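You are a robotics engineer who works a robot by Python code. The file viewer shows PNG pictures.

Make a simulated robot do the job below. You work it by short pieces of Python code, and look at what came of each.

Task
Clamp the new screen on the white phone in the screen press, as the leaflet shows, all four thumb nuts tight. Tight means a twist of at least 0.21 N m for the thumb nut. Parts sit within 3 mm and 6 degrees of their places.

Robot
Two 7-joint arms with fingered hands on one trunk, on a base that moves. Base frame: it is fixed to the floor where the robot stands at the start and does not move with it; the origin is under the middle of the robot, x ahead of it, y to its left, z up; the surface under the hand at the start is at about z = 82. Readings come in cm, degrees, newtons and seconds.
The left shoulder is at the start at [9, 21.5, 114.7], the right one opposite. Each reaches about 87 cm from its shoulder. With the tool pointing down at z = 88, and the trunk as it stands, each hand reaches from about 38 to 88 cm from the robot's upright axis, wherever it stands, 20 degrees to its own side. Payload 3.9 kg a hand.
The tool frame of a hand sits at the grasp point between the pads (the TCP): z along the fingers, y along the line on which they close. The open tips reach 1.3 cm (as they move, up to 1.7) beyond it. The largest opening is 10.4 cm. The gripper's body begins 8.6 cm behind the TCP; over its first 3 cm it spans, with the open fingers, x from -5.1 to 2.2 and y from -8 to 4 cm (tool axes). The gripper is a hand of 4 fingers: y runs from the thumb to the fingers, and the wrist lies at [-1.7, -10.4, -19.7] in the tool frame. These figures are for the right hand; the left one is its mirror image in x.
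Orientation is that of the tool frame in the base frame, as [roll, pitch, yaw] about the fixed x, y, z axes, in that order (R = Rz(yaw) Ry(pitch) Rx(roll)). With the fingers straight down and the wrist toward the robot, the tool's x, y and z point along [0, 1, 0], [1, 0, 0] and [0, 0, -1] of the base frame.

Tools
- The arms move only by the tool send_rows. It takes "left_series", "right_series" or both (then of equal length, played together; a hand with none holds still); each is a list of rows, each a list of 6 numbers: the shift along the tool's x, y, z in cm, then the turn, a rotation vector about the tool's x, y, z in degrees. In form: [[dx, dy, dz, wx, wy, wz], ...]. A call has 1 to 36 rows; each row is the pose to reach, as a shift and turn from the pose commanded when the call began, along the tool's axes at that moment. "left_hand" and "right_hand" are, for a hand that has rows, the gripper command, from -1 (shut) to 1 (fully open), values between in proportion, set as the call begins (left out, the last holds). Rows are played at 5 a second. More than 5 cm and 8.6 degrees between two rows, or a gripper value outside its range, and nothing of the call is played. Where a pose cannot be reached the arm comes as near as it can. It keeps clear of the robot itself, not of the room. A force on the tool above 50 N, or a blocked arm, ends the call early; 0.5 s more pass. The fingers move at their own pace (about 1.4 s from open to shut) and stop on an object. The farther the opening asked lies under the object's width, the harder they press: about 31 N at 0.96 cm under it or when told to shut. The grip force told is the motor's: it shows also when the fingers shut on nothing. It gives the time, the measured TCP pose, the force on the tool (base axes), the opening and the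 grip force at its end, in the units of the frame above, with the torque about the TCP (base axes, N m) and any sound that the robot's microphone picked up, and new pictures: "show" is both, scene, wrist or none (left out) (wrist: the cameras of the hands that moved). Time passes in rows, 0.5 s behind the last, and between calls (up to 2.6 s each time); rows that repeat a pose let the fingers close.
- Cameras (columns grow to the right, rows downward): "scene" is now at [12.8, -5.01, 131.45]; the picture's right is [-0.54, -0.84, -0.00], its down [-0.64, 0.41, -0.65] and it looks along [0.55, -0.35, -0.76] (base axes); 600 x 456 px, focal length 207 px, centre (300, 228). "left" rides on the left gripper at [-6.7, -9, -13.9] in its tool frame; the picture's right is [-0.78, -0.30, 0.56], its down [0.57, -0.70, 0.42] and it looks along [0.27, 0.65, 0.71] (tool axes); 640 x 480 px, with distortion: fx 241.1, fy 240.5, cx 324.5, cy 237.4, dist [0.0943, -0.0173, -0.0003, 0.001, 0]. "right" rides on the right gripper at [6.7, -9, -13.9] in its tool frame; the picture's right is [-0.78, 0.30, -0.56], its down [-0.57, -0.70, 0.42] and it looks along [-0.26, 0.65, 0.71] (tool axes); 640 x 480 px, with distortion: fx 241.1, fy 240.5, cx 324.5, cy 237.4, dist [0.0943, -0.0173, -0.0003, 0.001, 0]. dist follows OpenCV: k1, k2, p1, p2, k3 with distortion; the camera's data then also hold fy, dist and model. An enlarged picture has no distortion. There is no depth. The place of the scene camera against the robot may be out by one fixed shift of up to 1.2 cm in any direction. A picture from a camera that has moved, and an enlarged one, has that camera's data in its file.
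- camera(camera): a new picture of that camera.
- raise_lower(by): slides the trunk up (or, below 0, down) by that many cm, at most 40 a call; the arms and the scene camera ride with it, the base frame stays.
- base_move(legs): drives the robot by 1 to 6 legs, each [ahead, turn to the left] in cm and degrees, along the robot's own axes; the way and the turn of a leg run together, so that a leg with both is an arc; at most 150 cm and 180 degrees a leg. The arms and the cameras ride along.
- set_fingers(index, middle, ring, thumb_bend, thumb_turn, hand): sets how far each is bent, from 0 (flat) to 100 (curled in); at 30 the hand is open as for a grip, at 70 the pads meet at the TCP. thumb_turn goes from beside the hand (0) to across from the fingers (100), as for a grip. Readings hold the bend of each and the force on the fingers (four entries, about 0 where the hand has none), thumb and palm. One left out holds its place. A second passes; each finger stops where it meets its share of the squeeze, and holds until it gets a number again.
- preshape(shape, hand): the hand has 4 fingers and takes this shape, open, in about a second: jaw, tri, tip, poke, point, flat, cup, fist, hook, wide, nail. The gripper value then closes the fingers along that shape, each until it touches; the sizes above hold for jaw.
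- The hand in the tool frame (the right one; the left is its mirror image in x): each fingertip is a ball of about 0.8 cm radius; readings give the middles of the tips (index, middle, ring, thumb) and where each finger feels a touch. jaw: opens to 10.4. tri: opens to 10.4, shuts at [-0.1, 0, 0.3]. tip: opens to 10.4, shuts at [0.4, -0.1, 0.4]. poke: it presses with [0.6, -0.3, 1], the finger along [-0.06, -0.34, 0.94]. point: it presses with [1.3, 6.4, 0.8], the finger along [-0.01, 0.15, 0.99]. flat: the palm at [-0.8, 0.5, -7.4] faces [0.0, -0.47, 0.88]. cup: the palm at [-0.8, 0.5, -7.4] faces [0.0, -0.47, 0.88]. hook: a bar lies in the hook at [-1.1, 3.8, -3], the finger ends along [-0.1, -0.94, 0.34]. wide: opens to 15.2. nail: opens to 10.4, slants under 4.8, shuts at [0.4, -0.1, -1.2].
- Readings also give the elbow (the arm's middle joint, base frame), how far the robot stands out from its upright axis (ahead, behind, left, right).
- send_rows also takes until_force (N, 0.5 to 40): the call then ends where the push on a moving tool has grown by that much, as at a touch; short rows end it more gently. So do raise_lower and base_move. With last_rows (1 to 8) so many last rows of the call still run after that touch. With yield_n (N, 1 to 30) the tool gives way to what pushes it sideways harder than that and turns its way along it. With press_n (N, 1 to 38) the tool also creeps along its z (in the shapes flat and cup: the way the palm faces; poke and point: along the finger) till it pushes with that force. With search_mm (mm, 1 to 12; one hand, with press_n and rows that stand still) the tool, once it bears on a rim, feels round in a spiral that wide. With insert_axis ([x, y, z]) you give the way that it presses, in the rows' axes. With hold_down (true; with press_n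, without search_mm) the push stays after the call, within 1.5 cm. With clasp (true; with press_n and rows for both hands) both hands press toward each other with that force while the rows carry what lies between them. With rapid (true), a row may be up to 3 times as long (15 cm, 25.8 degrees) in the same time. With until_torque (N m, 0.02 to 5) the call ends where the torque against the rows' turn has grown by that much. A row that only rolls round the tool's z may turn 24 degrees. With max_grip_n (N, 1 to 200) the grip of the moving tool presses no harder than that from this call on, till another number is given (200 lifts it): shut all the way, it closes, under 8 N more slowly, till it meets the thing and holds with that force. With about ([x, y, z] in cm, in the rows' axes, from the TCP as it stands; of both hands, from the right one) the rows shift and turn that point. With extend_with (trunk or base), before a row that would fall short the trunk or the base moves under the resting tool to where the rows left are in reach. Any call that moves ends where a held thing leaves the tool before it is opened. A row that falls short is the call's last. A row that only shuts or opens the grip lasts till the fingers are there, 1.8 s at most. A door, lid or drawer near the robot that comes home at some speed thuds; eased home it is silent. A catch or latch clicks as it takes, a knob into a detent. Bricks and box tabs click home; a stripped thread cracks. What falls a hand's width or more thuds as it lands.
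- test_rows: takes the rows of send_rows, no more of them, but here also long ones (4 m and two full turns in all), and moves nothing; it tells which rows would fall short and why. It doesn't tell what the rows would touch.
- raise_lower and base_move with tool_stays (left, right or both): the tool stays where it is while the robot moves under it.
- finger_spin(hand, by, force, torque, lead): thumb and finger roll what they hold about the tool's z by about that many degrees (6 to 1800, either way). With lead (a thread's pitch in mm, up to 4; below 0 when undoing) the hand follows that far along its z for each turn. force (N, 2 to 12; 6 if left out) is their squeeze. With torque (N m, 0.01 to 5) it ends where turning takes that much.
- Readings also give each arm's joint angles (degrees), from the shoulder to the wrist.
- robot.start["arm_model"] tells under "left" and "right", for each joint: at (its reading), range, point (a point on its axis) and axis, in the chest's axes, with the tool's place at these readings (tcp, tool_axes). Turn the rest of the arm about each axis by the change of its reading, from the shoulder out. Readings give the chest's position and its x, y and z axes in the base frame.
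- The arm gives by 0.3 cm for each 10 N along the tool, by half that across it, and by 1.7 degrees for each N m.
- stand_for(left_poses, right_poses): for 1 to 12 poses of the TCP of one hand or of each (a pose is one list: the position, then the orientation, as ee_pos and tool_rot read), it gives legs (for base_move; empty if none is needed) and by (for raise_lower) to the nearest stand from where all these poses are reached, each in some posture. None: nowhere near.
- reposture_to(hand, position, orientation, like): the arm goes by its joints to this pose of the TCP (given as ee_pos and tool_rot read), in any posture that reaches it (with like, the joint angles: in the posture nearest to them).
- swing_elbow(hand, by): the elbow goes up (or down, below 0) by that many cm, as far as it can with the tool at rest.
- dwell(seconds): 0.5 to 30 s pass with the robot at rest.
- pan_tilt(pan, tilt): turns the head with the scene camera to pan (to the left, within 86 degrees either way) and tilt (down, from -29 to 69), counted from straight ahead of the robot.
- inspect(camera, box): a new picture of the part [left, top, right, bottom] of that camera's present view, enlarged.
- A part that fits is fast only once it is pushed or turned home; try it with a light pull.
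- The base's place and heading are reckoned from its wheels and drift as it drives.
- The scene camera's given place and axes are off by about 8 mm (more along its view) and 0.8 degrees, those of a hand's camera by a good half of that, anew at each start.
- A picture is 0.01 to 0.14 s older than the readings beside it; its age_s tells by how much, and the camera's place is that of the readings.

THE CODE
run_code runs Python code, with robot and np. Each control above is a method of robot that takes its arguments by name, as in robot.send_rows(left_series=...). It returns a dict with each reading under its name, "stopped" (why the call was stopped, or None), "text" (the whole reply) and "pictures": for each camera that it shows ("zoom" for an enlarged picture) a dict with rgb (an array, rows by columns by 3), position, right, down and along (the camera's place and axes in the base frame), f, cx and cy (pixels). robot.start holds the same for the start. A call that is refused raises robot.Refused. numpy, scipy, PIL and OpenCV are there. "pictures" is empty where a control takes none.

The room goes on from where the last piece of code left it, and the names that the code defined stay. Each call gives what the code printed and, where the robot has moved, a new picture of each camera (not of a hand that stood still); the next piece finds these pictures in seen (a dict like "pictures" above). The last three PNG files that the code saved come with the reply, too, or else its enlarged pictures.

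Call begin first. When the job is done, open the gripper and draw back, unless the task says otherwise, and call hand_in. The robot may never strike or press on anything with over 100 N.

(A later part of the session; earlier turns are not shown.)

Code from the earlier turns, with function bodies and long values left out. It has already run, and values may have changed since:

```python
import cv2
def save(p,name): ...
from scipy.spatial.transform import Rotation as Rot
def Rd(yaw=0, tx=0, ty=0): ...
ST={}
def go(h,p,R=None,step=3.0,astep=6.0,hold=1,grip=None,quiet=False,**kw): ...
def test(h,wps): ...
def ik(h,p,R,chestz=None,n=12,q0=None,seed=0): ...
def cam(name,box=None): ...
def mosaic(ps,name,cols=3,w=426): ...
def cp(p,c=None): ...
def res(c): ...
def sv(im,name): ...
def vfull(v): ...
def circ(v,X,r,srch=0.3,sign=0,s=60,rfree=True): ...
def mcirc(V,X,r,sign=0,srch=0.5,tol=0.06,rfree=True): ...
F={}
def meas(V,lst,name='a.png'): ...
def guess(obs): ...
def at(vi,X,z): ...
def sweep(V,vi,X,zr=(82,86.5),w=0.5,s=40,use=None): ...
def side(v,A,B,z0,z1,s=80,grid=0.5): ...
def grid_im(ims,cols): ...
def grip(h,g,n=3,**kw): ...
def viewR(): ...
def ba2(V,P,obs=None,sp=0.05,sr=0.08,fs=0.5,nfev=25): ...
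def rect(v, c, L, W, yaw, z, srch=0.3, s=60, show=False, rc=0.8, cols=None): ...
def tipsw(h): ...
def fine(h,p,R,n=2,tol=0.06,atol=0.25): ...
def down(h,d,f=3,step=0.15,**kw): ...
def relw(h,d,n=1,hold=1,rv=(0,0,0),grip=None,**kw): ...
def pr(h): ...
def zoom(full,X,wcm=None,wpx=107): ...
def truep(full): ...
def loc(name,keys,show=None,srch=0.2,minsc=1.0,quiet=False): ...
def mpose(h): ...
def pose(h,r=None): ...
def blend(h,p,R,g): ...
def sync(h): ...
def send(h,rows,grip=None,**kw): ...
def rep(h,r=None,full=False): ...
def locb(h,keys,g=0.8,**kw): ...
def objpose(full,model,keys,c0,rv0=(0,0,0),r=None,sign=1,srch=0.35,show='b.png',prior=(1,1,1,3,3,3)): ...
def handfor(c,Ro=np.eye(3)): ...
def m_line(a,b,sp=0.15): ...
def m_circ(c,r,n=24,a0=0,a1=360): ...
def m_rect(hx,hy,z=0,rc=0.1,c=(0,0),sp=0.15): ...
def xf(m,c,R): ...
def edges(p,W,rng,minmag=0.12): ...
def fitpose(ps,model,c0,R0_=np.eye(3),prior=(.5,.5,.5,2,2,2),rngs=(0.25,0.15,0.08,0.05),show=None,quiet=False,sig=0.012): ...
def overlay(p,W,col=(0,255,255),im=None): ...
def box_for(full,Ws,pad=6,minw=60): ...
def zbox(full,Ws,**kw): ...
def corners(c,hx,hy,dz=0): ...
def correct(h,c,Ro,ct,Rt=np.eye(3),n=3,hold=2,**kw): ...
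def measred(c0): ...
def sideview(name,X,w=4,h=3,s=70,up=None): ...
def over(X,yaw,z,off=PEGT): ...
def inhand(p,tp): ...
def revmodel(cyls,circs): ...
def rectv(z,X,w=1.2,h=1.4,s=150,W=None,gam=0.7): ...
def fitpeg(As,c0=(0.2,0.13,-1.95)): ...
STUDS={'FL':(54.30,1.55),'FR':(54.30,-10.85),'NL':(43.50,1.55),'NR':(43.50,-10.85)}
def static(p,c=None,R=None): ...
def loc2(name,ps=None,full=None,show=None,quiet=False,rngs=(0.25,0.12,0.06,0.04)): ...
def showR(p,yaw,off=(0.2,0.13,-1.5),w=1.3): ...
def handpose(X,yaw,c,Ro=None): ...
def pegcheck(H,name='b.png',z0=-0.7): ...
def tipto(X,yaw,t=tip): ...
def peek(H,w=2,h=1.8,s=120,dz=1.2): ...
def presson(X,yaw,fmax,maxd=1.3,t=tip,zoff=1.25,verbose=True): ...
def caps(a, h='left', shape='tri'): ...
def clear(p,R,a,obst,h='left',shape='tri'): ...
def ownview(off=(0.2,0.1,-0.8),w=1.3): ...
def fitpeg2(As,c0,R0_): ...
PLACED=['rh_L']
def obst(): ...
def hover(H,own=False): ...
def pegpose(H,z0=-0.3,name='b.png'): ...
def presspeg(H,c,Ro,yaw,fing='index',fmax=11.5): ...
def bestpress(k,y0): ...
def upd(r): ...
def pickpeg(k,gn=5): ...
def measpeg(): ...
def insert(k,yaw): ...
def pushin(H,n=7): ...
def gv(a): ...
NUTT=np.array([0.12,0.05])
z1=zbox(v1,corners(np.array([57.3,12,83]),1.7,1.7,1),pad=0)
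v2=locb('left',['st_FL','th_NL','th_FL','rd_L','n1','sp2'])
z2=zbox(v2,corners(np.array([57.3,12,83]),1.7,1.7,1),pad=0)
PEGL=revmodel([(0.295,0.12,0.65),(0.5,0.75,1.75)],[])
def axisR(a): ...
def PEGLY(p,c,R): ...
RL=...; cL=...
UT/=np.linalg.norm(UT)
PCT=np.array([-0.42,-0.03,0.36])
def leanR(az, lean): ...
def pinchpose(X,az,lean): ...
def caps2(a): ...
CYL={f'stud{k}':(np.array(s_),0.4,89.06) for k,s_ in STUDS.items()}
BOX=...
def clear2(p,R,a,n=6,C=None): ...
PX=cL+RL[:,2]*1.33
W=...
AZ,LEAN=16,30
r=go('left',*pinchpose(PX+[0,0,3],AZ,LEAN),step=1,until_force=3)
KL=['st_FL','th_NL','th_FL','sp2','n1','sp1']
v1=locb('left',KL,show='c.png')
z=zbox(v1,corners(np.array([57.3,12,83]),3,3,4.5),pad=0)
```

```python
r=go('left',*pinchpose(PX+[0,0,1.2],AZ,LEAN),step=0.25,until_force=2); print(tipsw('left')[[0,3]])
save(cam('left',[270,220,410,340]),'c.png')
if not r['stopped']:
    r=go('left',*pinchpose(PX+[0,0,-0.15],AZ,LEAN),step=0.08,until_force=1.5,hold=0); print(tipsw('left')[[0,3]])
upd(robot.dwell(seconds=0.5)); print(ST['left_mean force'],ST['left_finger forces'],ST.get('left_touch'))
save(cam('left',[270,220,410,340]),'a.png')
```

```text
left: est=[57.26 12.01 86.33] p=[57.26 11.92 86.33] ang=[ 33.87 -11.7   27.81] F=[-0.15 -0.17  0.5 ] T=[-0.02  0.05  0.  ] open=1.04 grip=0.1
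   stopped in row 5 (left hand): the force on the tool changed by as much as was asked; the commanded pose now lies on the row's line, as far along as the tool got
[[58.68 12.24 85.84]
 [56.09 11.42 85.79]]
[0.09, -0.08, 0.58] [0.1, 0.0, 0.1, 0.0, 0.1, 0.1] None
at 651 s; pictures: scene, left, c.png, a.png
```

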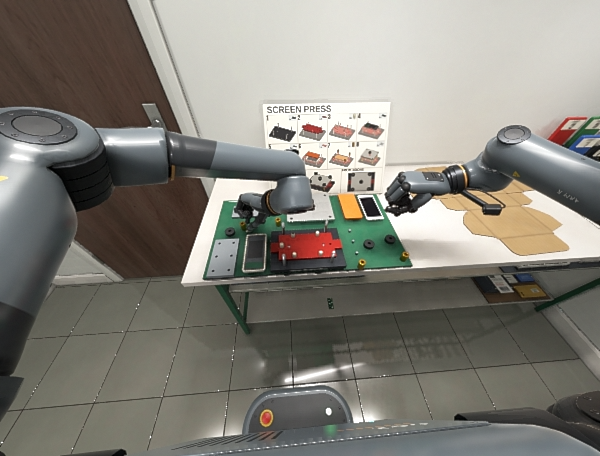

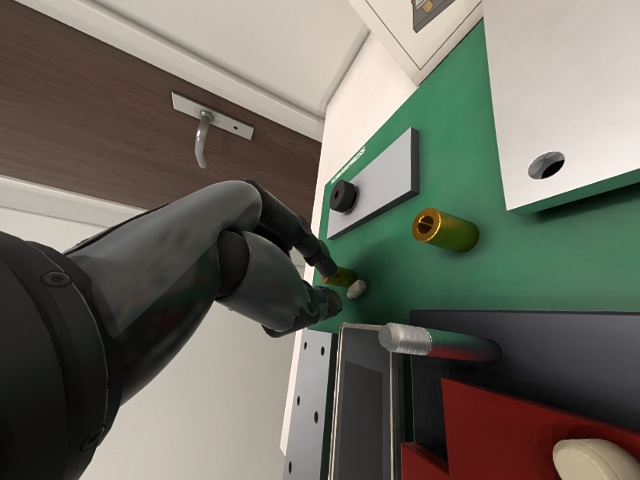

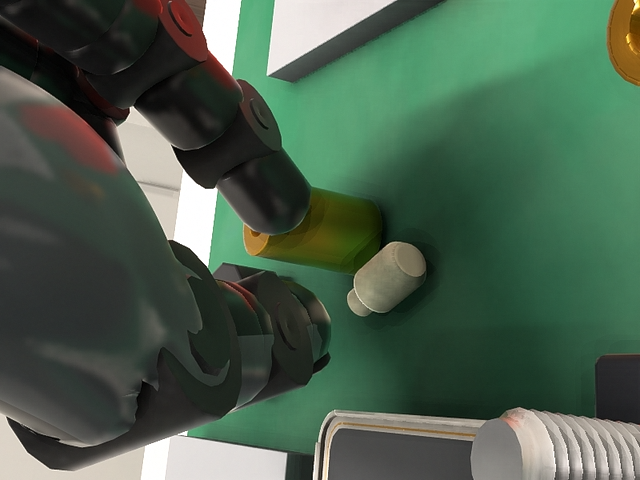

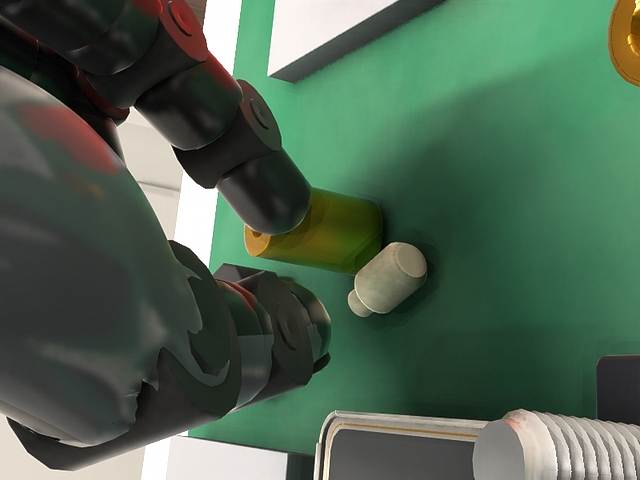

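```python
PX2=PX+[0.03,-0.15,0]
go('left',*pinchpose(PX2+[0,0,2.05],AZ,LEAN),quiet=True)
for dz in(1.7,1.3,0.9,0.6):
    r=go('left',*pinchpose(PX2+[0,0,dz],AZ,LEAN),step=0.1,until_force=2.5,hold=2,quiet=True); print(dz,ST.get('left_mean force'),ST['left_finger forces'],ST.get('left_touch'))
    if r['stopped'] or ST.get('left_touch'): break
save(cam('left',[270,220,410,340]),'a.png'); print(tipsw('left')[[0,3]])
```

```text
1.7 [0.19, 0.09, 0.08] [0.1, 0.0, 0.0, 0.0, 0.1, 0.0] None
1.3 [0.11, -0.47, -0.09] [0.1, 0.0, 0.0, 0.1, 0.0, 0.0] None
0.9 [0.42, 0.26, -0.15] [0.1, 0.1, 0.0, 0.0, 0.0, 0.0] None
0.6 [0.15, -0.51, -0.18] [0.0, 0.1, 0.0, 0.0, 0.0, 0.0] None
[[58.67 12.06 84.42]
 [56.09 11.23 84.37]]
at 658 s; pictures: scene, left, a.png
```

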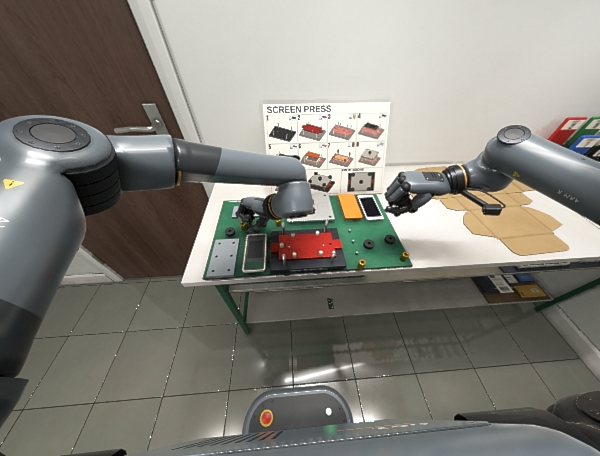

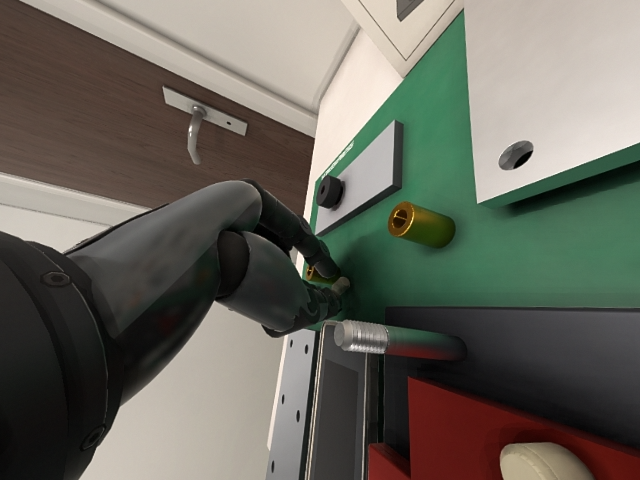

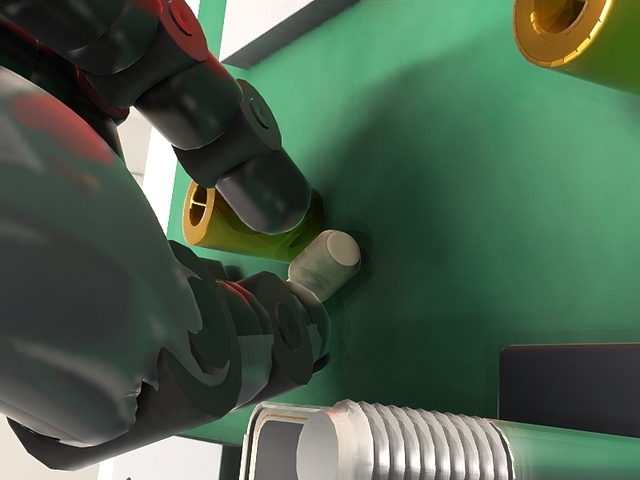

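```python
PX2=PX+[0.0,-0.06,0]
go('left',*pinchpose(PX2+[0,0,0.45],AZ,LEAN),quiet=True)
r=go('left',*pinchpose(PX2+[0,0,-0.2],AZ,LEAN),step=0.05,until_force=2,hold=0)
upd(robot.dwell(seconds=0.5)); print(ST['left_mean force'],ST['left_finger forces'],ST.get('left_touch')); print(tipsw('left')[[0,3]])
if ST.get('left_touch'): print([None if t is None else (pose('left')[0]+pose('left')[1]@np.array(t)).round(2) for t in ST['left_touch']])
save(cam('left',[280,235,390,325]),'a.png')
```

```text
left: est=[57.22 11.92 84.4 ] p=[57.32 11.69 84.4 ] ang=[ 34.38 -11.7   27.71] F=[ 1.02 -0.11  0.5 ] T=[ 0.01 -0.03  0.01] open=1.11 grip=0.0
   left_touch: [-, -, -, [-0.42, -1.78, 1.3]] | stopped in row 11 (left hand): the force on the tool changed by as much as was asked; the commanded pose now lies on the row's line, as far along as the tool got
[-0.27, -0.36, 0.56] [0.0, 0.0, 0.0, 0.0, 0.5, 0.0] [None, None, None, [-0.42, -1.81, 1.29]]
[[58.64 12.16 83.91]
 [56.06 11.32 83.86]]
[None, None, None, array([55.81, 11.33, 82.74])]
at 662 s; pictures: scene, left, a.png
```

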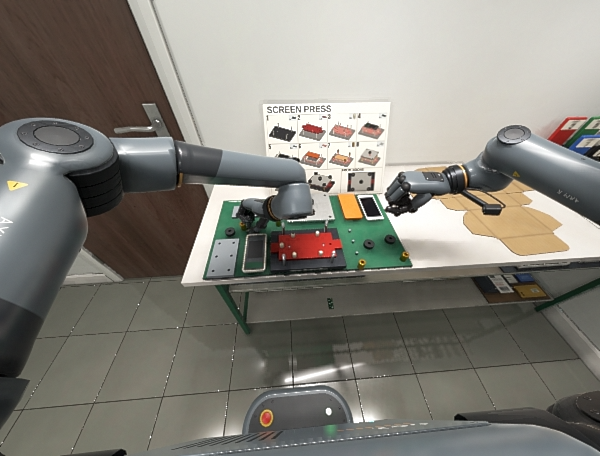

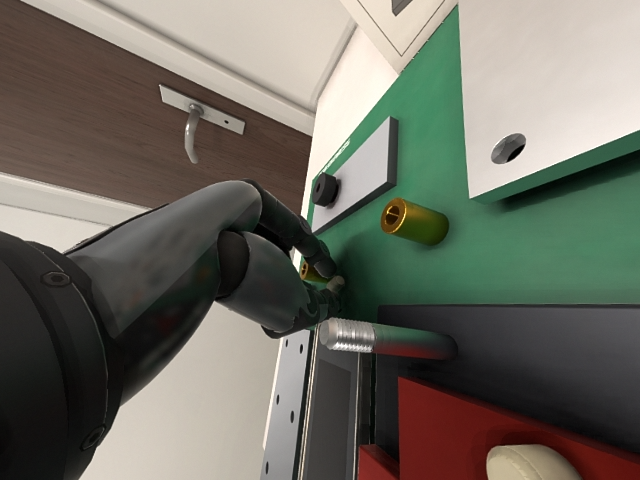

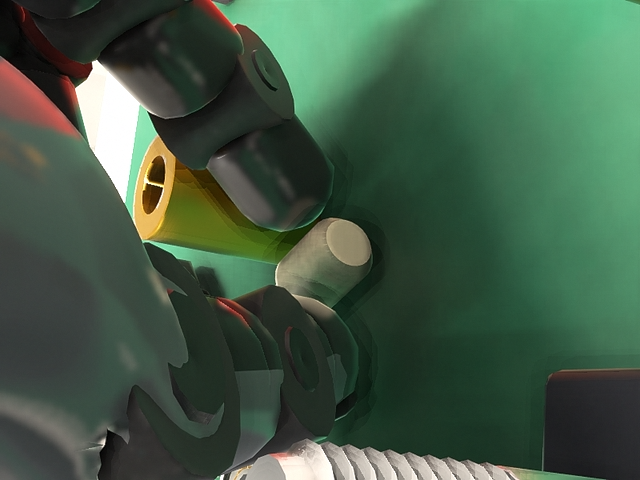

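```python
relw('left',(0,0,-0.04),1,0)
r=grip('left',-1,9,max_grip_n=5); rep('left',r,True); ims=[cam('left',[290,245,380,315])['rgb']]
relw('left',(0,0,0.6),5,1); print(ST['left_finger forces'],ST.get('left_touch')); ims.append(cam('left',[290,245,380,315])['rgb'])
for i in range(2):
    upd(robot.dwell(seconds=3)); print(ST['left_finger forces'],ST.get('left_touch'),ST['left_fingertips']); ims.append(cam('left',[290,245,380,315])['rgb'])
mosaic(ims,'a.png',2,560)
```

```text
left: est=[57.23 11.9  84.36] p=[57.16 11.9  84.56] ang=[ 34.47 -11.8   27.61] F=[0.57 0.45 2.9 ] T=[-0.02  0.02  0.03] open=0.03 grip=4.6
   q=[95.4, 32.2, -100.1, 81.7, -120.4, 100.2, -86.1] elbow=[ 37.61  25.39 117.24] chestz=111.45
   ff=[3.8, 0.0, 0.1, 0.0, 3.4, 0.0] bend=[70.0, 100.0, 100.0, 68.0, 100.0] tips=[[-0.67, 0.49, 0.36], [1.09, -0.31, -5.46], [3.06, -0.65, -6.2], [0.14, -0.77, 0.19]]
   left_mean force: [0.42, -0.26, 1.97] | left_touch: [[-0.6, -0.05, 0.7], -, -, [-0.26, -0.51, 0.68]] | right_mean force: [-0.18, 0.23, -0.25]
[0.0, 0.0, 0.0, 0.0, 0.0, 0.1] None
[0.0, 0.1, 0.1, 0.1, 0.0, 0.0] None [[-0.66, 0.17, 0.28], [1.16, -0.33, -5.47], [2.99, -0.51, -6.32], [-0.04, -0.56, 0.19]]
[0.0, 0.0, 0.0, 0.0, 0.0, 0.0] None [[-0.66, 0.17, 0.28], [1.16, -0.33, -5.47], [2.99, -0.51, -6.32], [-0.04, -0.56, 0.19]]
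at 672 s; pictures: scene, left, a.png
```

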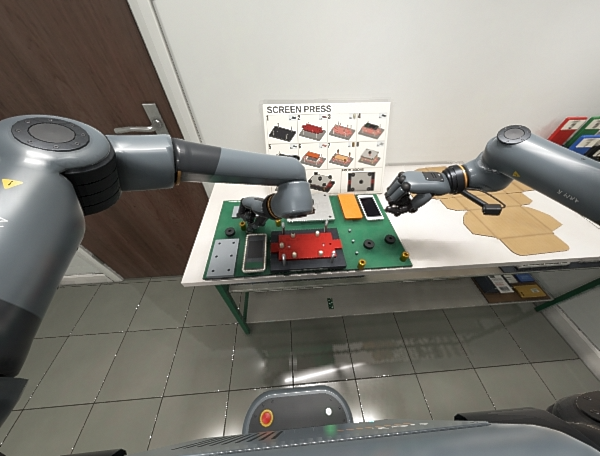

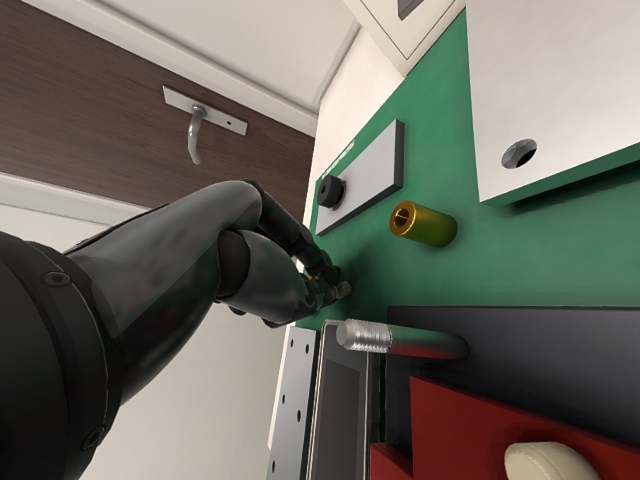

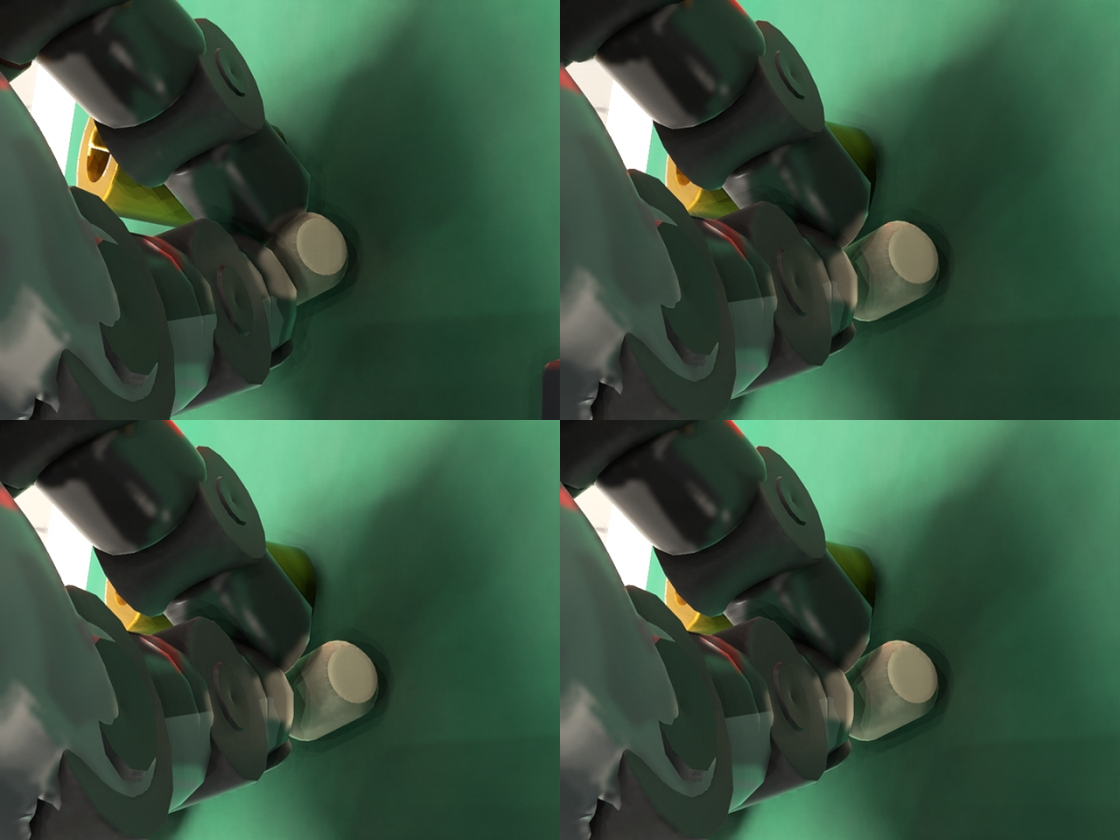

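```python
relw('left',(0,-0.15,0.4),2,0); relw('left',(0,0,3.5),5,0); sync('left')
def lying(c0,R0_,poses=[((58,16,92),(10,10,0)),((60,12,92),(-20,-10,0))],rngs=(0.5,0.3,0.2,0.1,0.05,0.04)):
    zs=[]
    for p,a in poses:
        go('left',p,Rd(*a),quiet=True); v=locb('left',['st_FL','th_NL','th_FL','rd_L','n1','sp2']); zs.append(zbox(v,corners(c0+R0_[:,2]-[0,0,.5],2.2,2.2,1),pad=0))
    c,R=fitpose(zs,PEGLY,c0,R0_,prior=(.6,.6,.05,10,10,10),rngs=rngs,show='a.png'); print('  axis',R[:,2],'az',np.degrees(np.arctan2(R[0,2],-R[1,2])),'head',c+R[:,2]*1.25); return c,R,zs
cL,RL,zs=lying(cL,RL)
```

```text
loc left [58.13 15.97 92.09] [ 9.84  9.84 -0.01] adj [ 0.03 -0.03 -0.11 -0.01  0.02  0.02]
  loc left [59.94 12.   91.98] [-19.73  -9.99   0.06] adj [-0.06  0.   -0.07  0.03  0.05  0.02]
  fit [56.76 13.03 83.45] rot [86.58 27.06 -8.1 ] inl 259 / 271 sd [0.01 0.   0.02 3.06 9.55 0.35]
  axis [ 0.21 -0.98 -0.01] az 12.177892760441983 head [57.02 11.81 83.44]
at 678 s; pictures: scene, left, a.png
```

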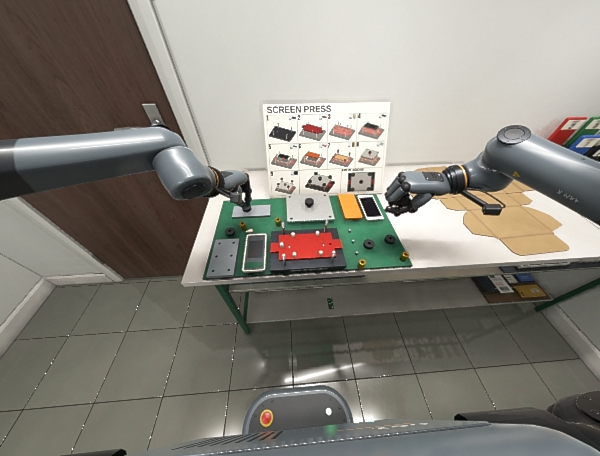

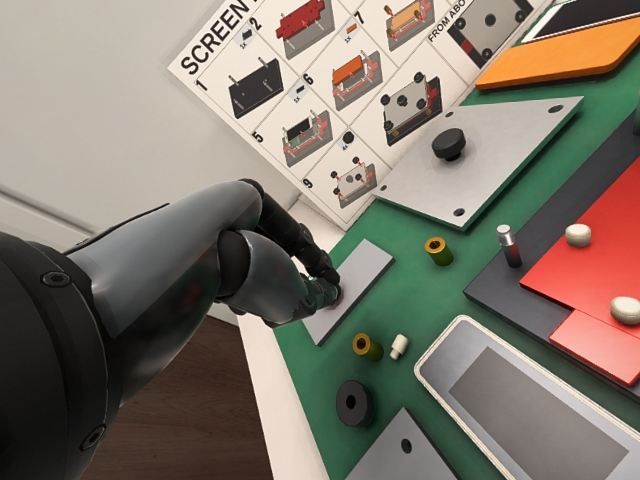

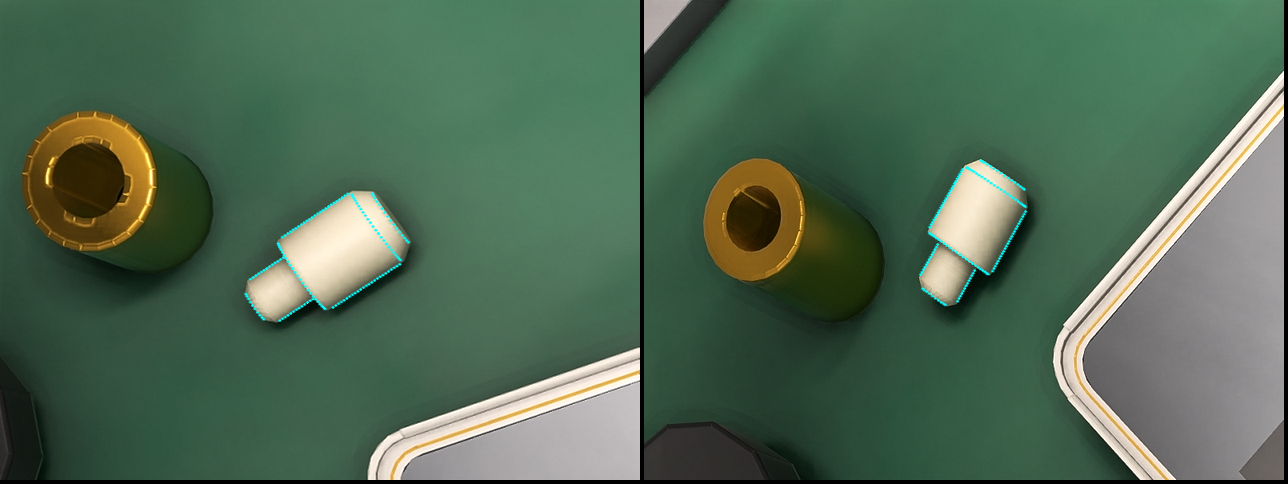

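```python
grip('left',-0.6,4); grip('left',-0.92,7); T=np.array(ST['left_fingertips']); print(T)
UT=T[0]-T[3]; UT/=np.linalg.norm(UT); PCT=(T[0]+T[3])/2
PX=cL+RL[:,2]*1.25; PX[2]=84.15; AZ,LEAN=12,8
print(clear2(*pinchpose(PX,AZ,LEAN),1.0,6))
go('left',*pinchpose(PX+[0,0,6],AZ,LEAN),quiet=True); go('left',*pinchpose(PX+[0,0,2.6],AZ,LEAN),quiet=True,step=1)
locb('left',['st_FL','th_NL','th_FL','sp2','rd_L'])
go('left',*pinchpose(PX+[0,0,2.4],AZ,LEAN),quiet=True)
r=go('left',*pinchpose(PX+[0,0,0.5],AZ,LEAN),step=0.2,until_force=2.5,quiet=True)
if not r['stopped']: r=go('left',*pinchpose(PX+[0,0,-0.35],AZ,LEAN),step=0.05,until_force=2,hold=0)
upd(robot.dwell(seconds=0.5)); print(ST['left_mean force'],ST['left_finger forces'],ST.get('left_touch')); print(tipsw('left')[[0,3]])
save(cam('left',[280,235,390,325]),'a.png')
```

```text
[[-0.81  0.94  0.37]
 [ 1.09 -0.31 -4.63]
 [ 2.96 -0.59 -5.42]
 [ 0.05 -1.1   0.28]]
[(-0.08, 'idx2', 'sp1'), (0.01, 'idx', 'sp1'), (0.12, 'th', 'phone'), (0.35, 'th', 'mat'), (0.4, 'idx', 'mat'), (0.59, 'th2', 'phone')]
  loc left [57.02 12.2  87.14] [34.51 -5.11  6.56] adj [-0.08 -0.01  0.09 -0.01 -0.06  0.07]
left: est=[56.86 12.12 84.35] p=[56.76 12.02 84.35] ang=[34.5  -5.18  6.61] F=[0.5 0.1 1.7] T=[-0.04  0.01  0.02] open=0.52 grip=0.0
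   left_touch: [[-0.6, 0.39, 0.77], -, -, -] | stopped in row 16 (left hand): the force on the tool changed by as much as was asked; the commanded pose now lies on the row's line, as far along as the tool got
[0.61, -0.13, 1.57] [1.5, 0.0, 0.1, 0.0, 0.0, 0.0] [[-0.54, 0.39, 0.84], None, None, None]
[[57.99 12.05 83.9 ]
 [55.93 11.58 83.98]]
at 693 s; pictures: scene, left, a.png
```

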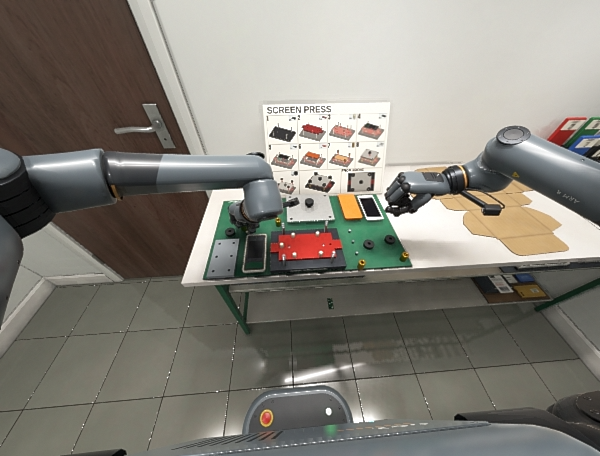

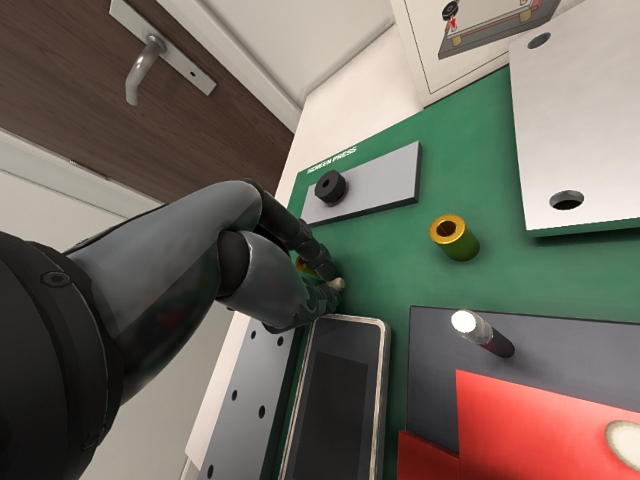

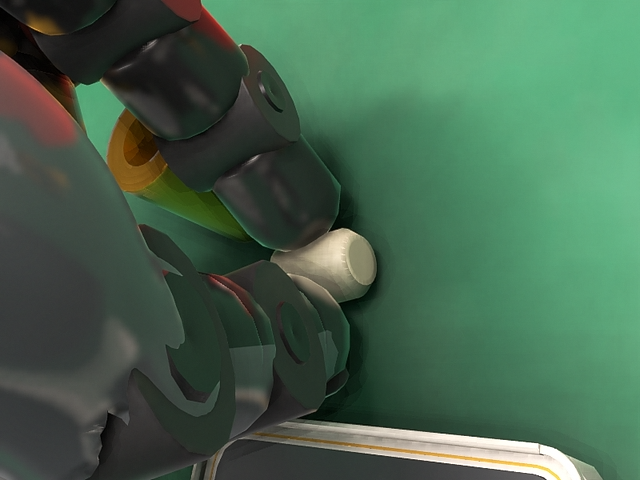

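```python
relw('left',(0,0,0.05),1,0)
r=grip('left',-1,6,max_grip_n=2.5); print(ST['left_mean force'],ST['left_finger forces'],ST.get('left_touch')); ims=[cam('left',[280,235,390,325])['rgb']]
for i in range(2):
    r=relw('left',(0.35,-0.6,0),5,2); print(ST['left_mean force'],ST['left_finger forces'],ST.get('left_touch')); ims.append(cam('left',[280,235,390,325])['rgb'])
mosaic(ims,'a.png',3,460)
```

```text
[0.36, -0.18, 1.65] [2.5, 0.1, 0.1, 0.0, 2.0, 0.1] [[-0.53, 0.36, 0.81], None, None, [-0.18, -0.4, 0.79]]
[-1.31, 1.75, 3.85] [1.6, 0.0, 0.0, 0.1, 3.7, 0.0] [[-0.39, 0.25, 0.8], None, None, [-0.01, -0.32, 0.75]]
[0.28, 0.08, 0.85] [0.0, 0.1, 0.1, 0.0, 1.1, 0.0] [None, None, None, [-0.09, -0.05, 0.53]]
at 698 s; pictures: scene, left, a.png
```

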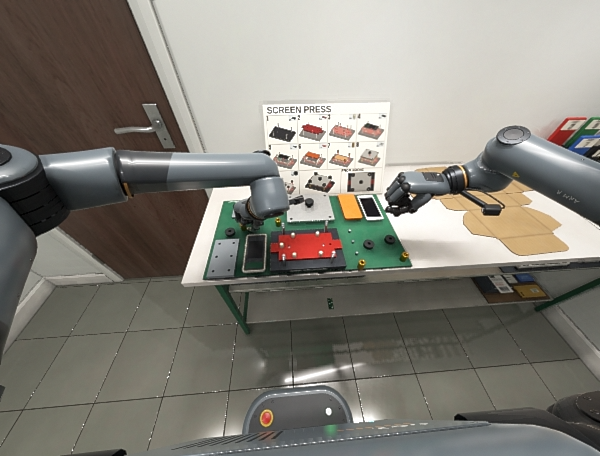

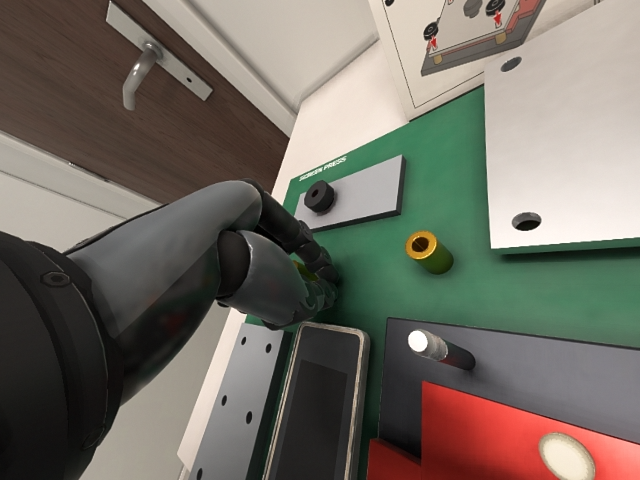

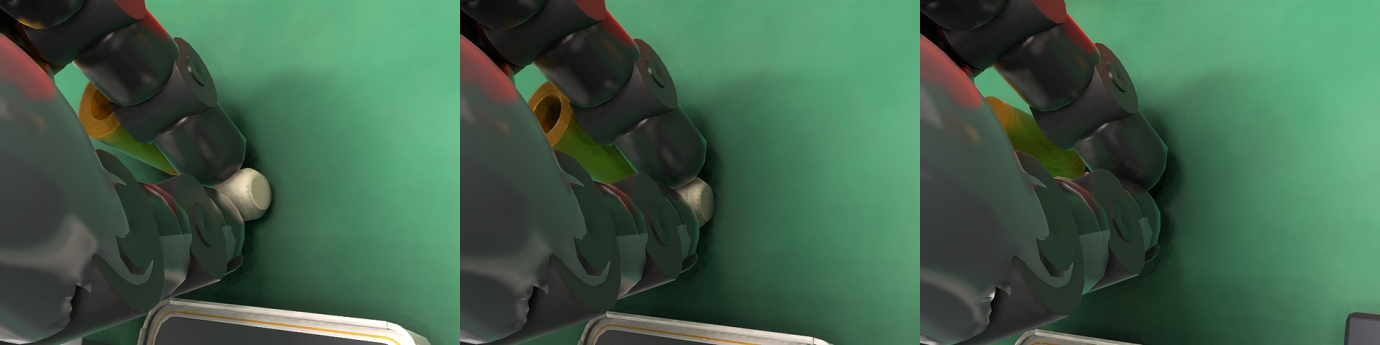

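```python
relw('left',(0.1,-0.3,0.3),2,0); relw('left',(0,0,3.5),5,0); sync('left')
cL,RL,zs=lying(cL+[0.4,0,0],RL,rngs=(0.6,0.4,0.3,0.2,0.1,0.05,0.04))
```

```text
loc left [58.01 15.97 92.02] [10.01 10.16  0.02] adj [-0.02  0.03 -0.06  0.02  0.01  0.06]
  loc left [60.05 12.   91.93] [-20.19 -10.02   0.04] adj [-0.11 -0.03  0.07 -0.02  0.01 -0.03]
  fit [57.66 13.05 83.48] rot [ 89.9   15.24 -20.15] inl 225 / 251 sd [0.01 0.01 0.02 1.09 9.95 0.36]
  axis [-0.06 -1.   -0.01] az -3.2691887148565772 head [57.59 11.81 83.47]
at 704 s; pictures: scene, left, a.png
```

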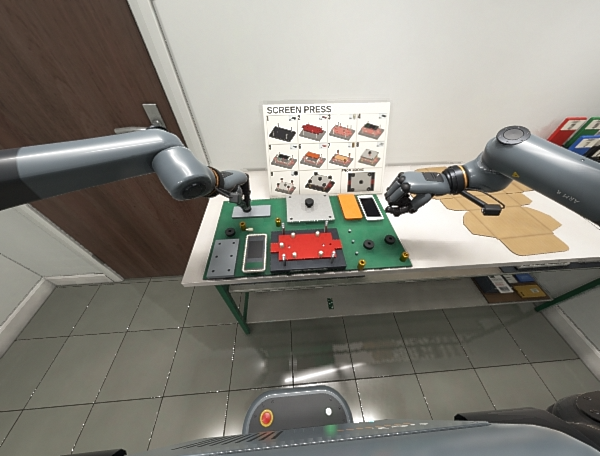

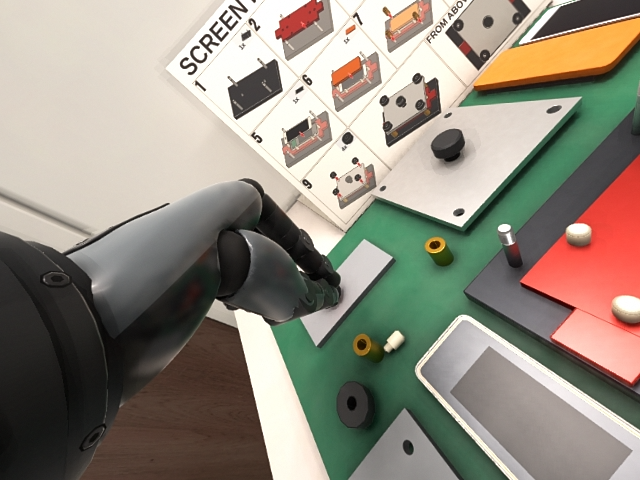

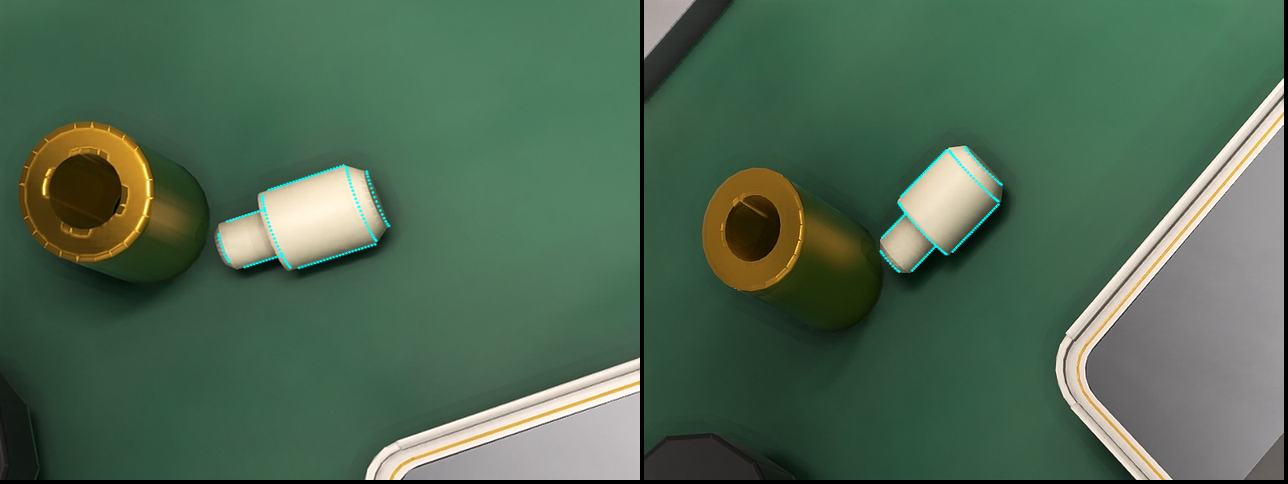

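```python
go('left',(52,0,98),Rd(0),quiet=True)
upd(robot.preshape(shape='nail',hand='left')); grip('left',-0.72,10,max_grip_n=5); print(ST['left_fingertips'],ST['left_opening'])
go('left',(46,-12,101),Rd(-6),quiet=True,hold=2)
vl=loc2('left',quiet=True); vr=loc2('right',quiet=True); tp=vl['true']
z=inhand(zbox(vr,corners(tp[0]+[0,0,-1.5],6,2,7),pad=0),tp); print(z['o'])
im1=side(z,(-6,0),(6,0),-0.5,6,90); im2=side(z,(-6,-0.9),(6,-0.9),-0.5,6,90)
for im in(im1,im2):
    for x in range(-5,6): cv2.line(im,((x+6)*90,0),((x+6)*90,im.shape[0]),(0,200,200),1); cv2.putText(im,str(x),((x+6)*90+2,12),0,0.45,(255,255,0),1)
sv(np.vstack([im1,im2]),'a.png')
```

```text
[[-0.86, 1.39, -1.2], [1.01, -0.25, -4.64], [2.99, -0.69, -5.43], [-0.11, -1.58, -1.33]] 1.46
[ -1.12 -25.86   2.  ]
at 715 s; pictures: scene, left, a.png
```

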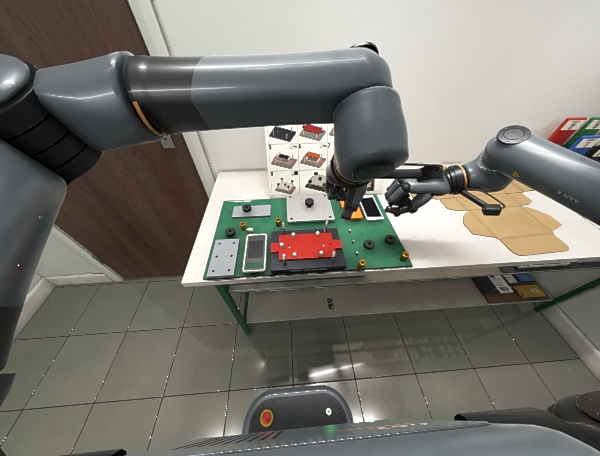

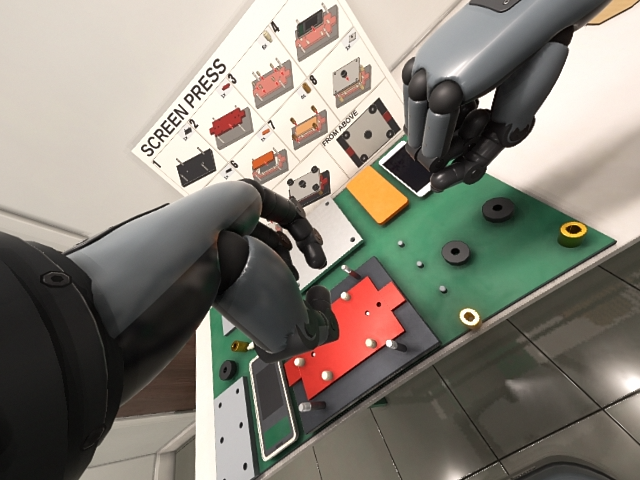

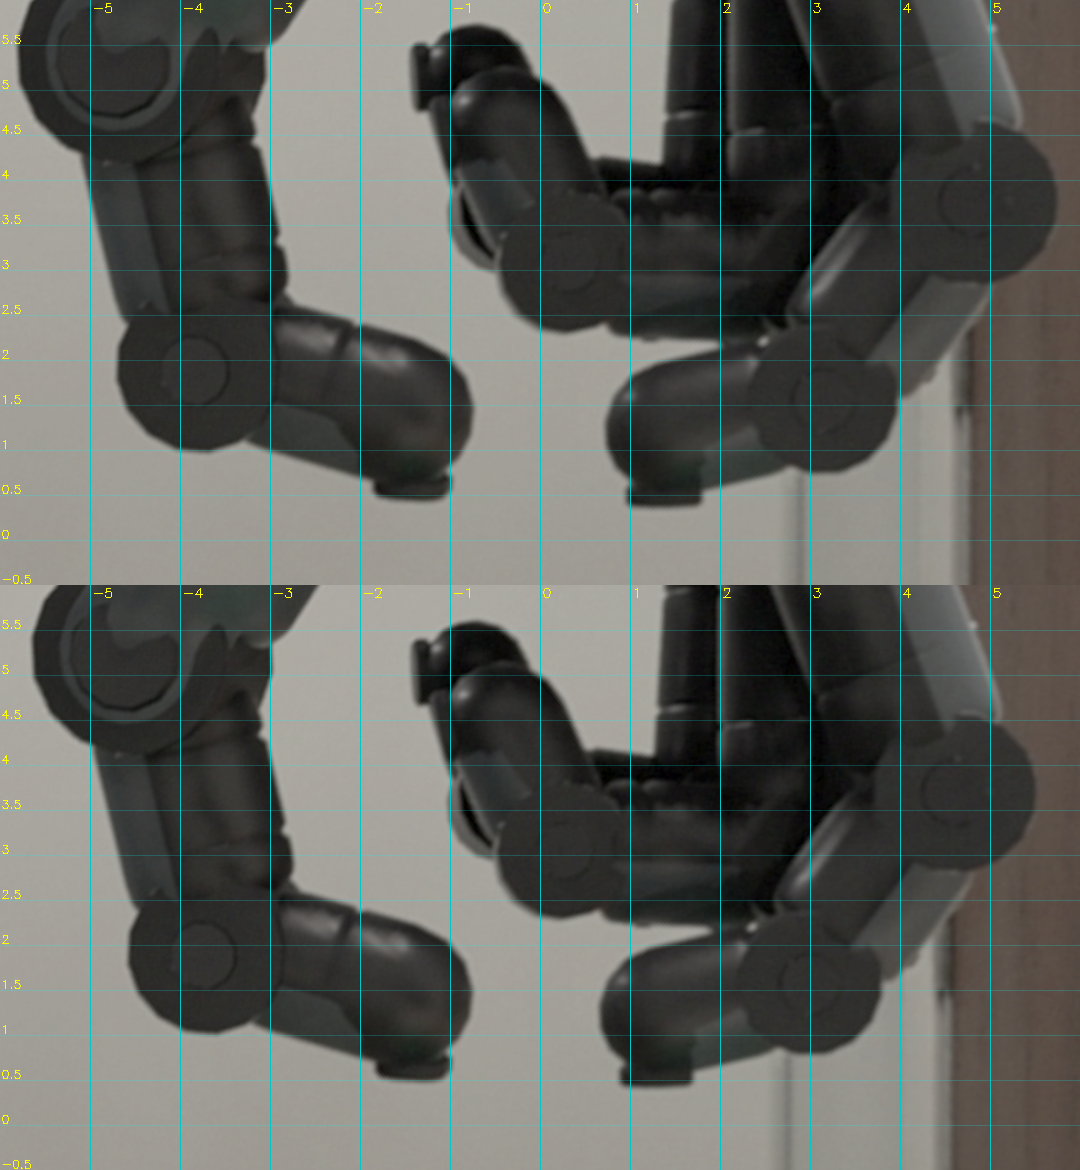

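```python
go('left',(54,8,96),Rd(0),quiet=True)
upd(robot.preshape(shape='tri',hand='left')); grip('left',gv(2.0),9); print(ST['left_fingertips'])
SPT=np.array([0.15,0.12])
go('left',*over(F['sp1'],0,92,SPT),quiet=True); go('left',*over(F['sp1'],0,87.3,SPT),quiet=True,step=1)
locb('left',['st_FL','th_NL','th_FL','sp2','rd_L'])
r=go('left',*over(F['sp1'],0,85.2,SPT),step=0.25,until_force=2.5)
if not r['stopped']:
    r=grip('left',-1,9,max_grip_n=5); rep('left',r,True)
    r=relw('left',(0,0,1.2),8,1,until_force=5); rep('left',r)
save(cam('left',[270,220,410,340]),'a.png')
```

```text
[[-0.82, 1.83, 0.44], [1.17, 1.91, 0.4], [2.99, -0.69, -5.43], [0.06, -1.99, 0.3]]
  loc left [58.4  13.72 87.25] [ 0.12  0.16 -0.15] adj [-0.   -0.05  0.11 -0.03 -0.03  0.07]
left: est=[58.34 13.69 85.2 ] p=[58.33 13.72 85.15] ang=[-0.4 -0.3 -0.3] F=[ 0.38 -0.38 -0.6 ] T=[-0.   -0.02 -0.01] open=2.32 grip=0.0
left: est=[58.34 13.69 85.2 ] p=[58.33 13.72 85.17] ang=[-0.3 -0.3 -0.1] F=[-0.88  0.28 -0.4 ] T=[0.   0.02 0.02] open=1.14 grip=3.3
   q=[77.0, 67.4, -80.2, 104.0, -121.7, 57.8, -115.0] elbow=[ 29.4   42.65 115.1 ] chestz=111.47
   ff=[1.2, 1.8, 0.0, 0.0, 2.7, 0.0] bend=[67.0, 67.0, 99.0, 65.0, 100.0] tips=[[-0.84, 1.28, 0.43], [1.12, 1.17, 0.37], [3.01, -0.6, -5.98], [0.0, -1.49, 0.16]]
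   left_mean force: [0.19, -0.12, 0.02] | left_touch: [[-0.33, 0.82, 0.41], [0.82, 0.65, 0.39], -, [0.1, -0.76, 0.25]] | right_mean force: [0.05, -0.01, 0.05]
left: est=[58.34 13.69 86.39] p=[58.31 13.68 86.34] ang=[-0.4 -0.3 -0. ] F=[-0.65  0.27  0.1 ] T=[-0.04  0.01  0.  ] open=1.14 grip=3.6
   left_touch: [[-0.32, 0.81, 0.38], [0.8, 0.65, 0.47], -, [0.12, -0.78, 0.4]]
at 730 s; pictures: scene, left, a.png
```

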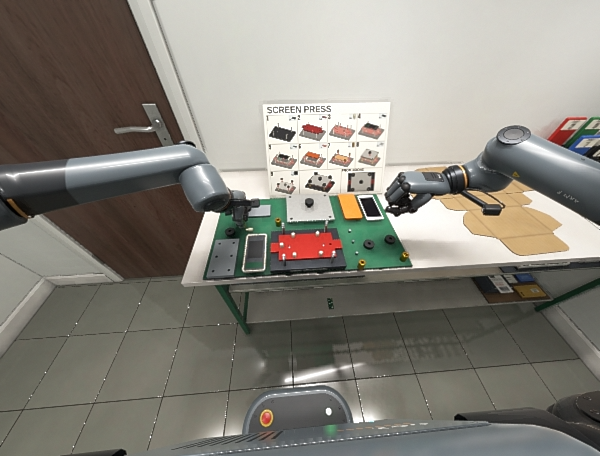

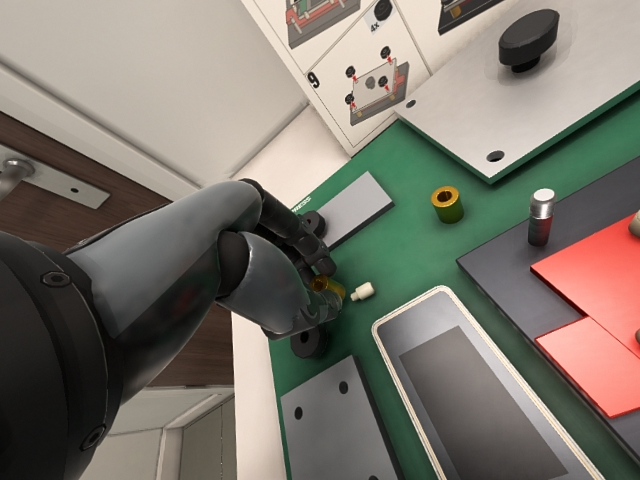

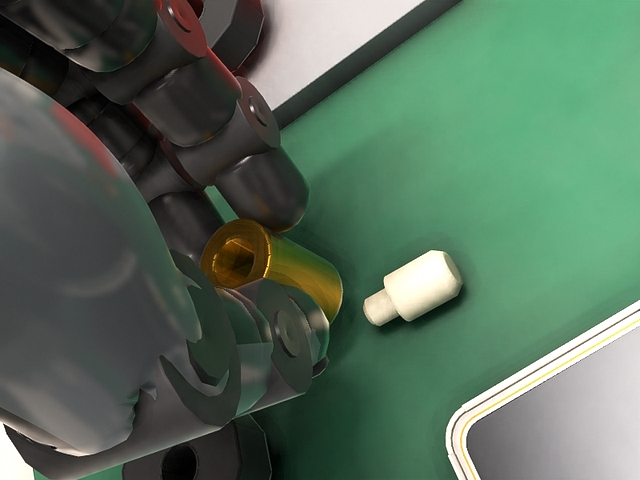

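```python
relw('left',(0,0,1.0),2,0)
go('left',*over((66.8,8.2),0,87.3,SPT),step=1.5,quiet=True)
r=relw('left',(0,0,-1.5),22,1,until_force=1.5); rep('left',r)
grip('left',gv(2.1),5); relw('left',(0,0,4),5,1); sync('left')
SP1STAND=F['sp1'].copy(); F['sp1']=np.array([66.8,8.2,86.2])
CYL['sp1']=(F['sp1'][:2],0.8,86.2); CYL['stand']=(SP1STAND[:2],0.37,83.8)
upd(robot.preshape(shape='tip',hand='left')); grip('left',-0.6,6)
cL,RL,zs=lying(cL,RL)
save(cam('left',[290,220,530,420]),'b.png')
```

```text
left: est=[66.64  8.05 86.03] p=[66.73  8.12 86.03] ang=[-0.3 -0.1  0.3] F=[-1.  -0.2  0.8] T=[-0.05 -0.01  0.  ] open=1.17 grip=5.2
   left_touch: [[-0.29, 0.76, 0.32], [0.76, 0.59, 0.29], -, [0.21, -0.78, 0.32]] | stopped in row 22 (left hand): the force on the tool changed by as much as was asked; the commanded pose now lies on the row's line, as far along as the tool got
  loc left [58.14 15.98 92.02] [10.27  9.97 -0.  ] adj [-0.04  0.03  0.04 -0.02 -0.03  0.05]
  loc left [59.94 12.09 92.08] [-19.89 -10.01   0.22] adj [ 0.07 -0.02 -0.08  0.01  0.03 -0.01]
  fit [57.67 13.09 83.46] rot [ 90.91  15.54 -19.76] inl 261 / 272 sd [0.01 0.   0.02 0.85 9.98 0.37]
  axis [-0.05 -1.   -0.03] az -3.0261331806560663 head [57.6  11.84 83.42]
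at 748 s; pictures: scene, left, a.png, b.png
```

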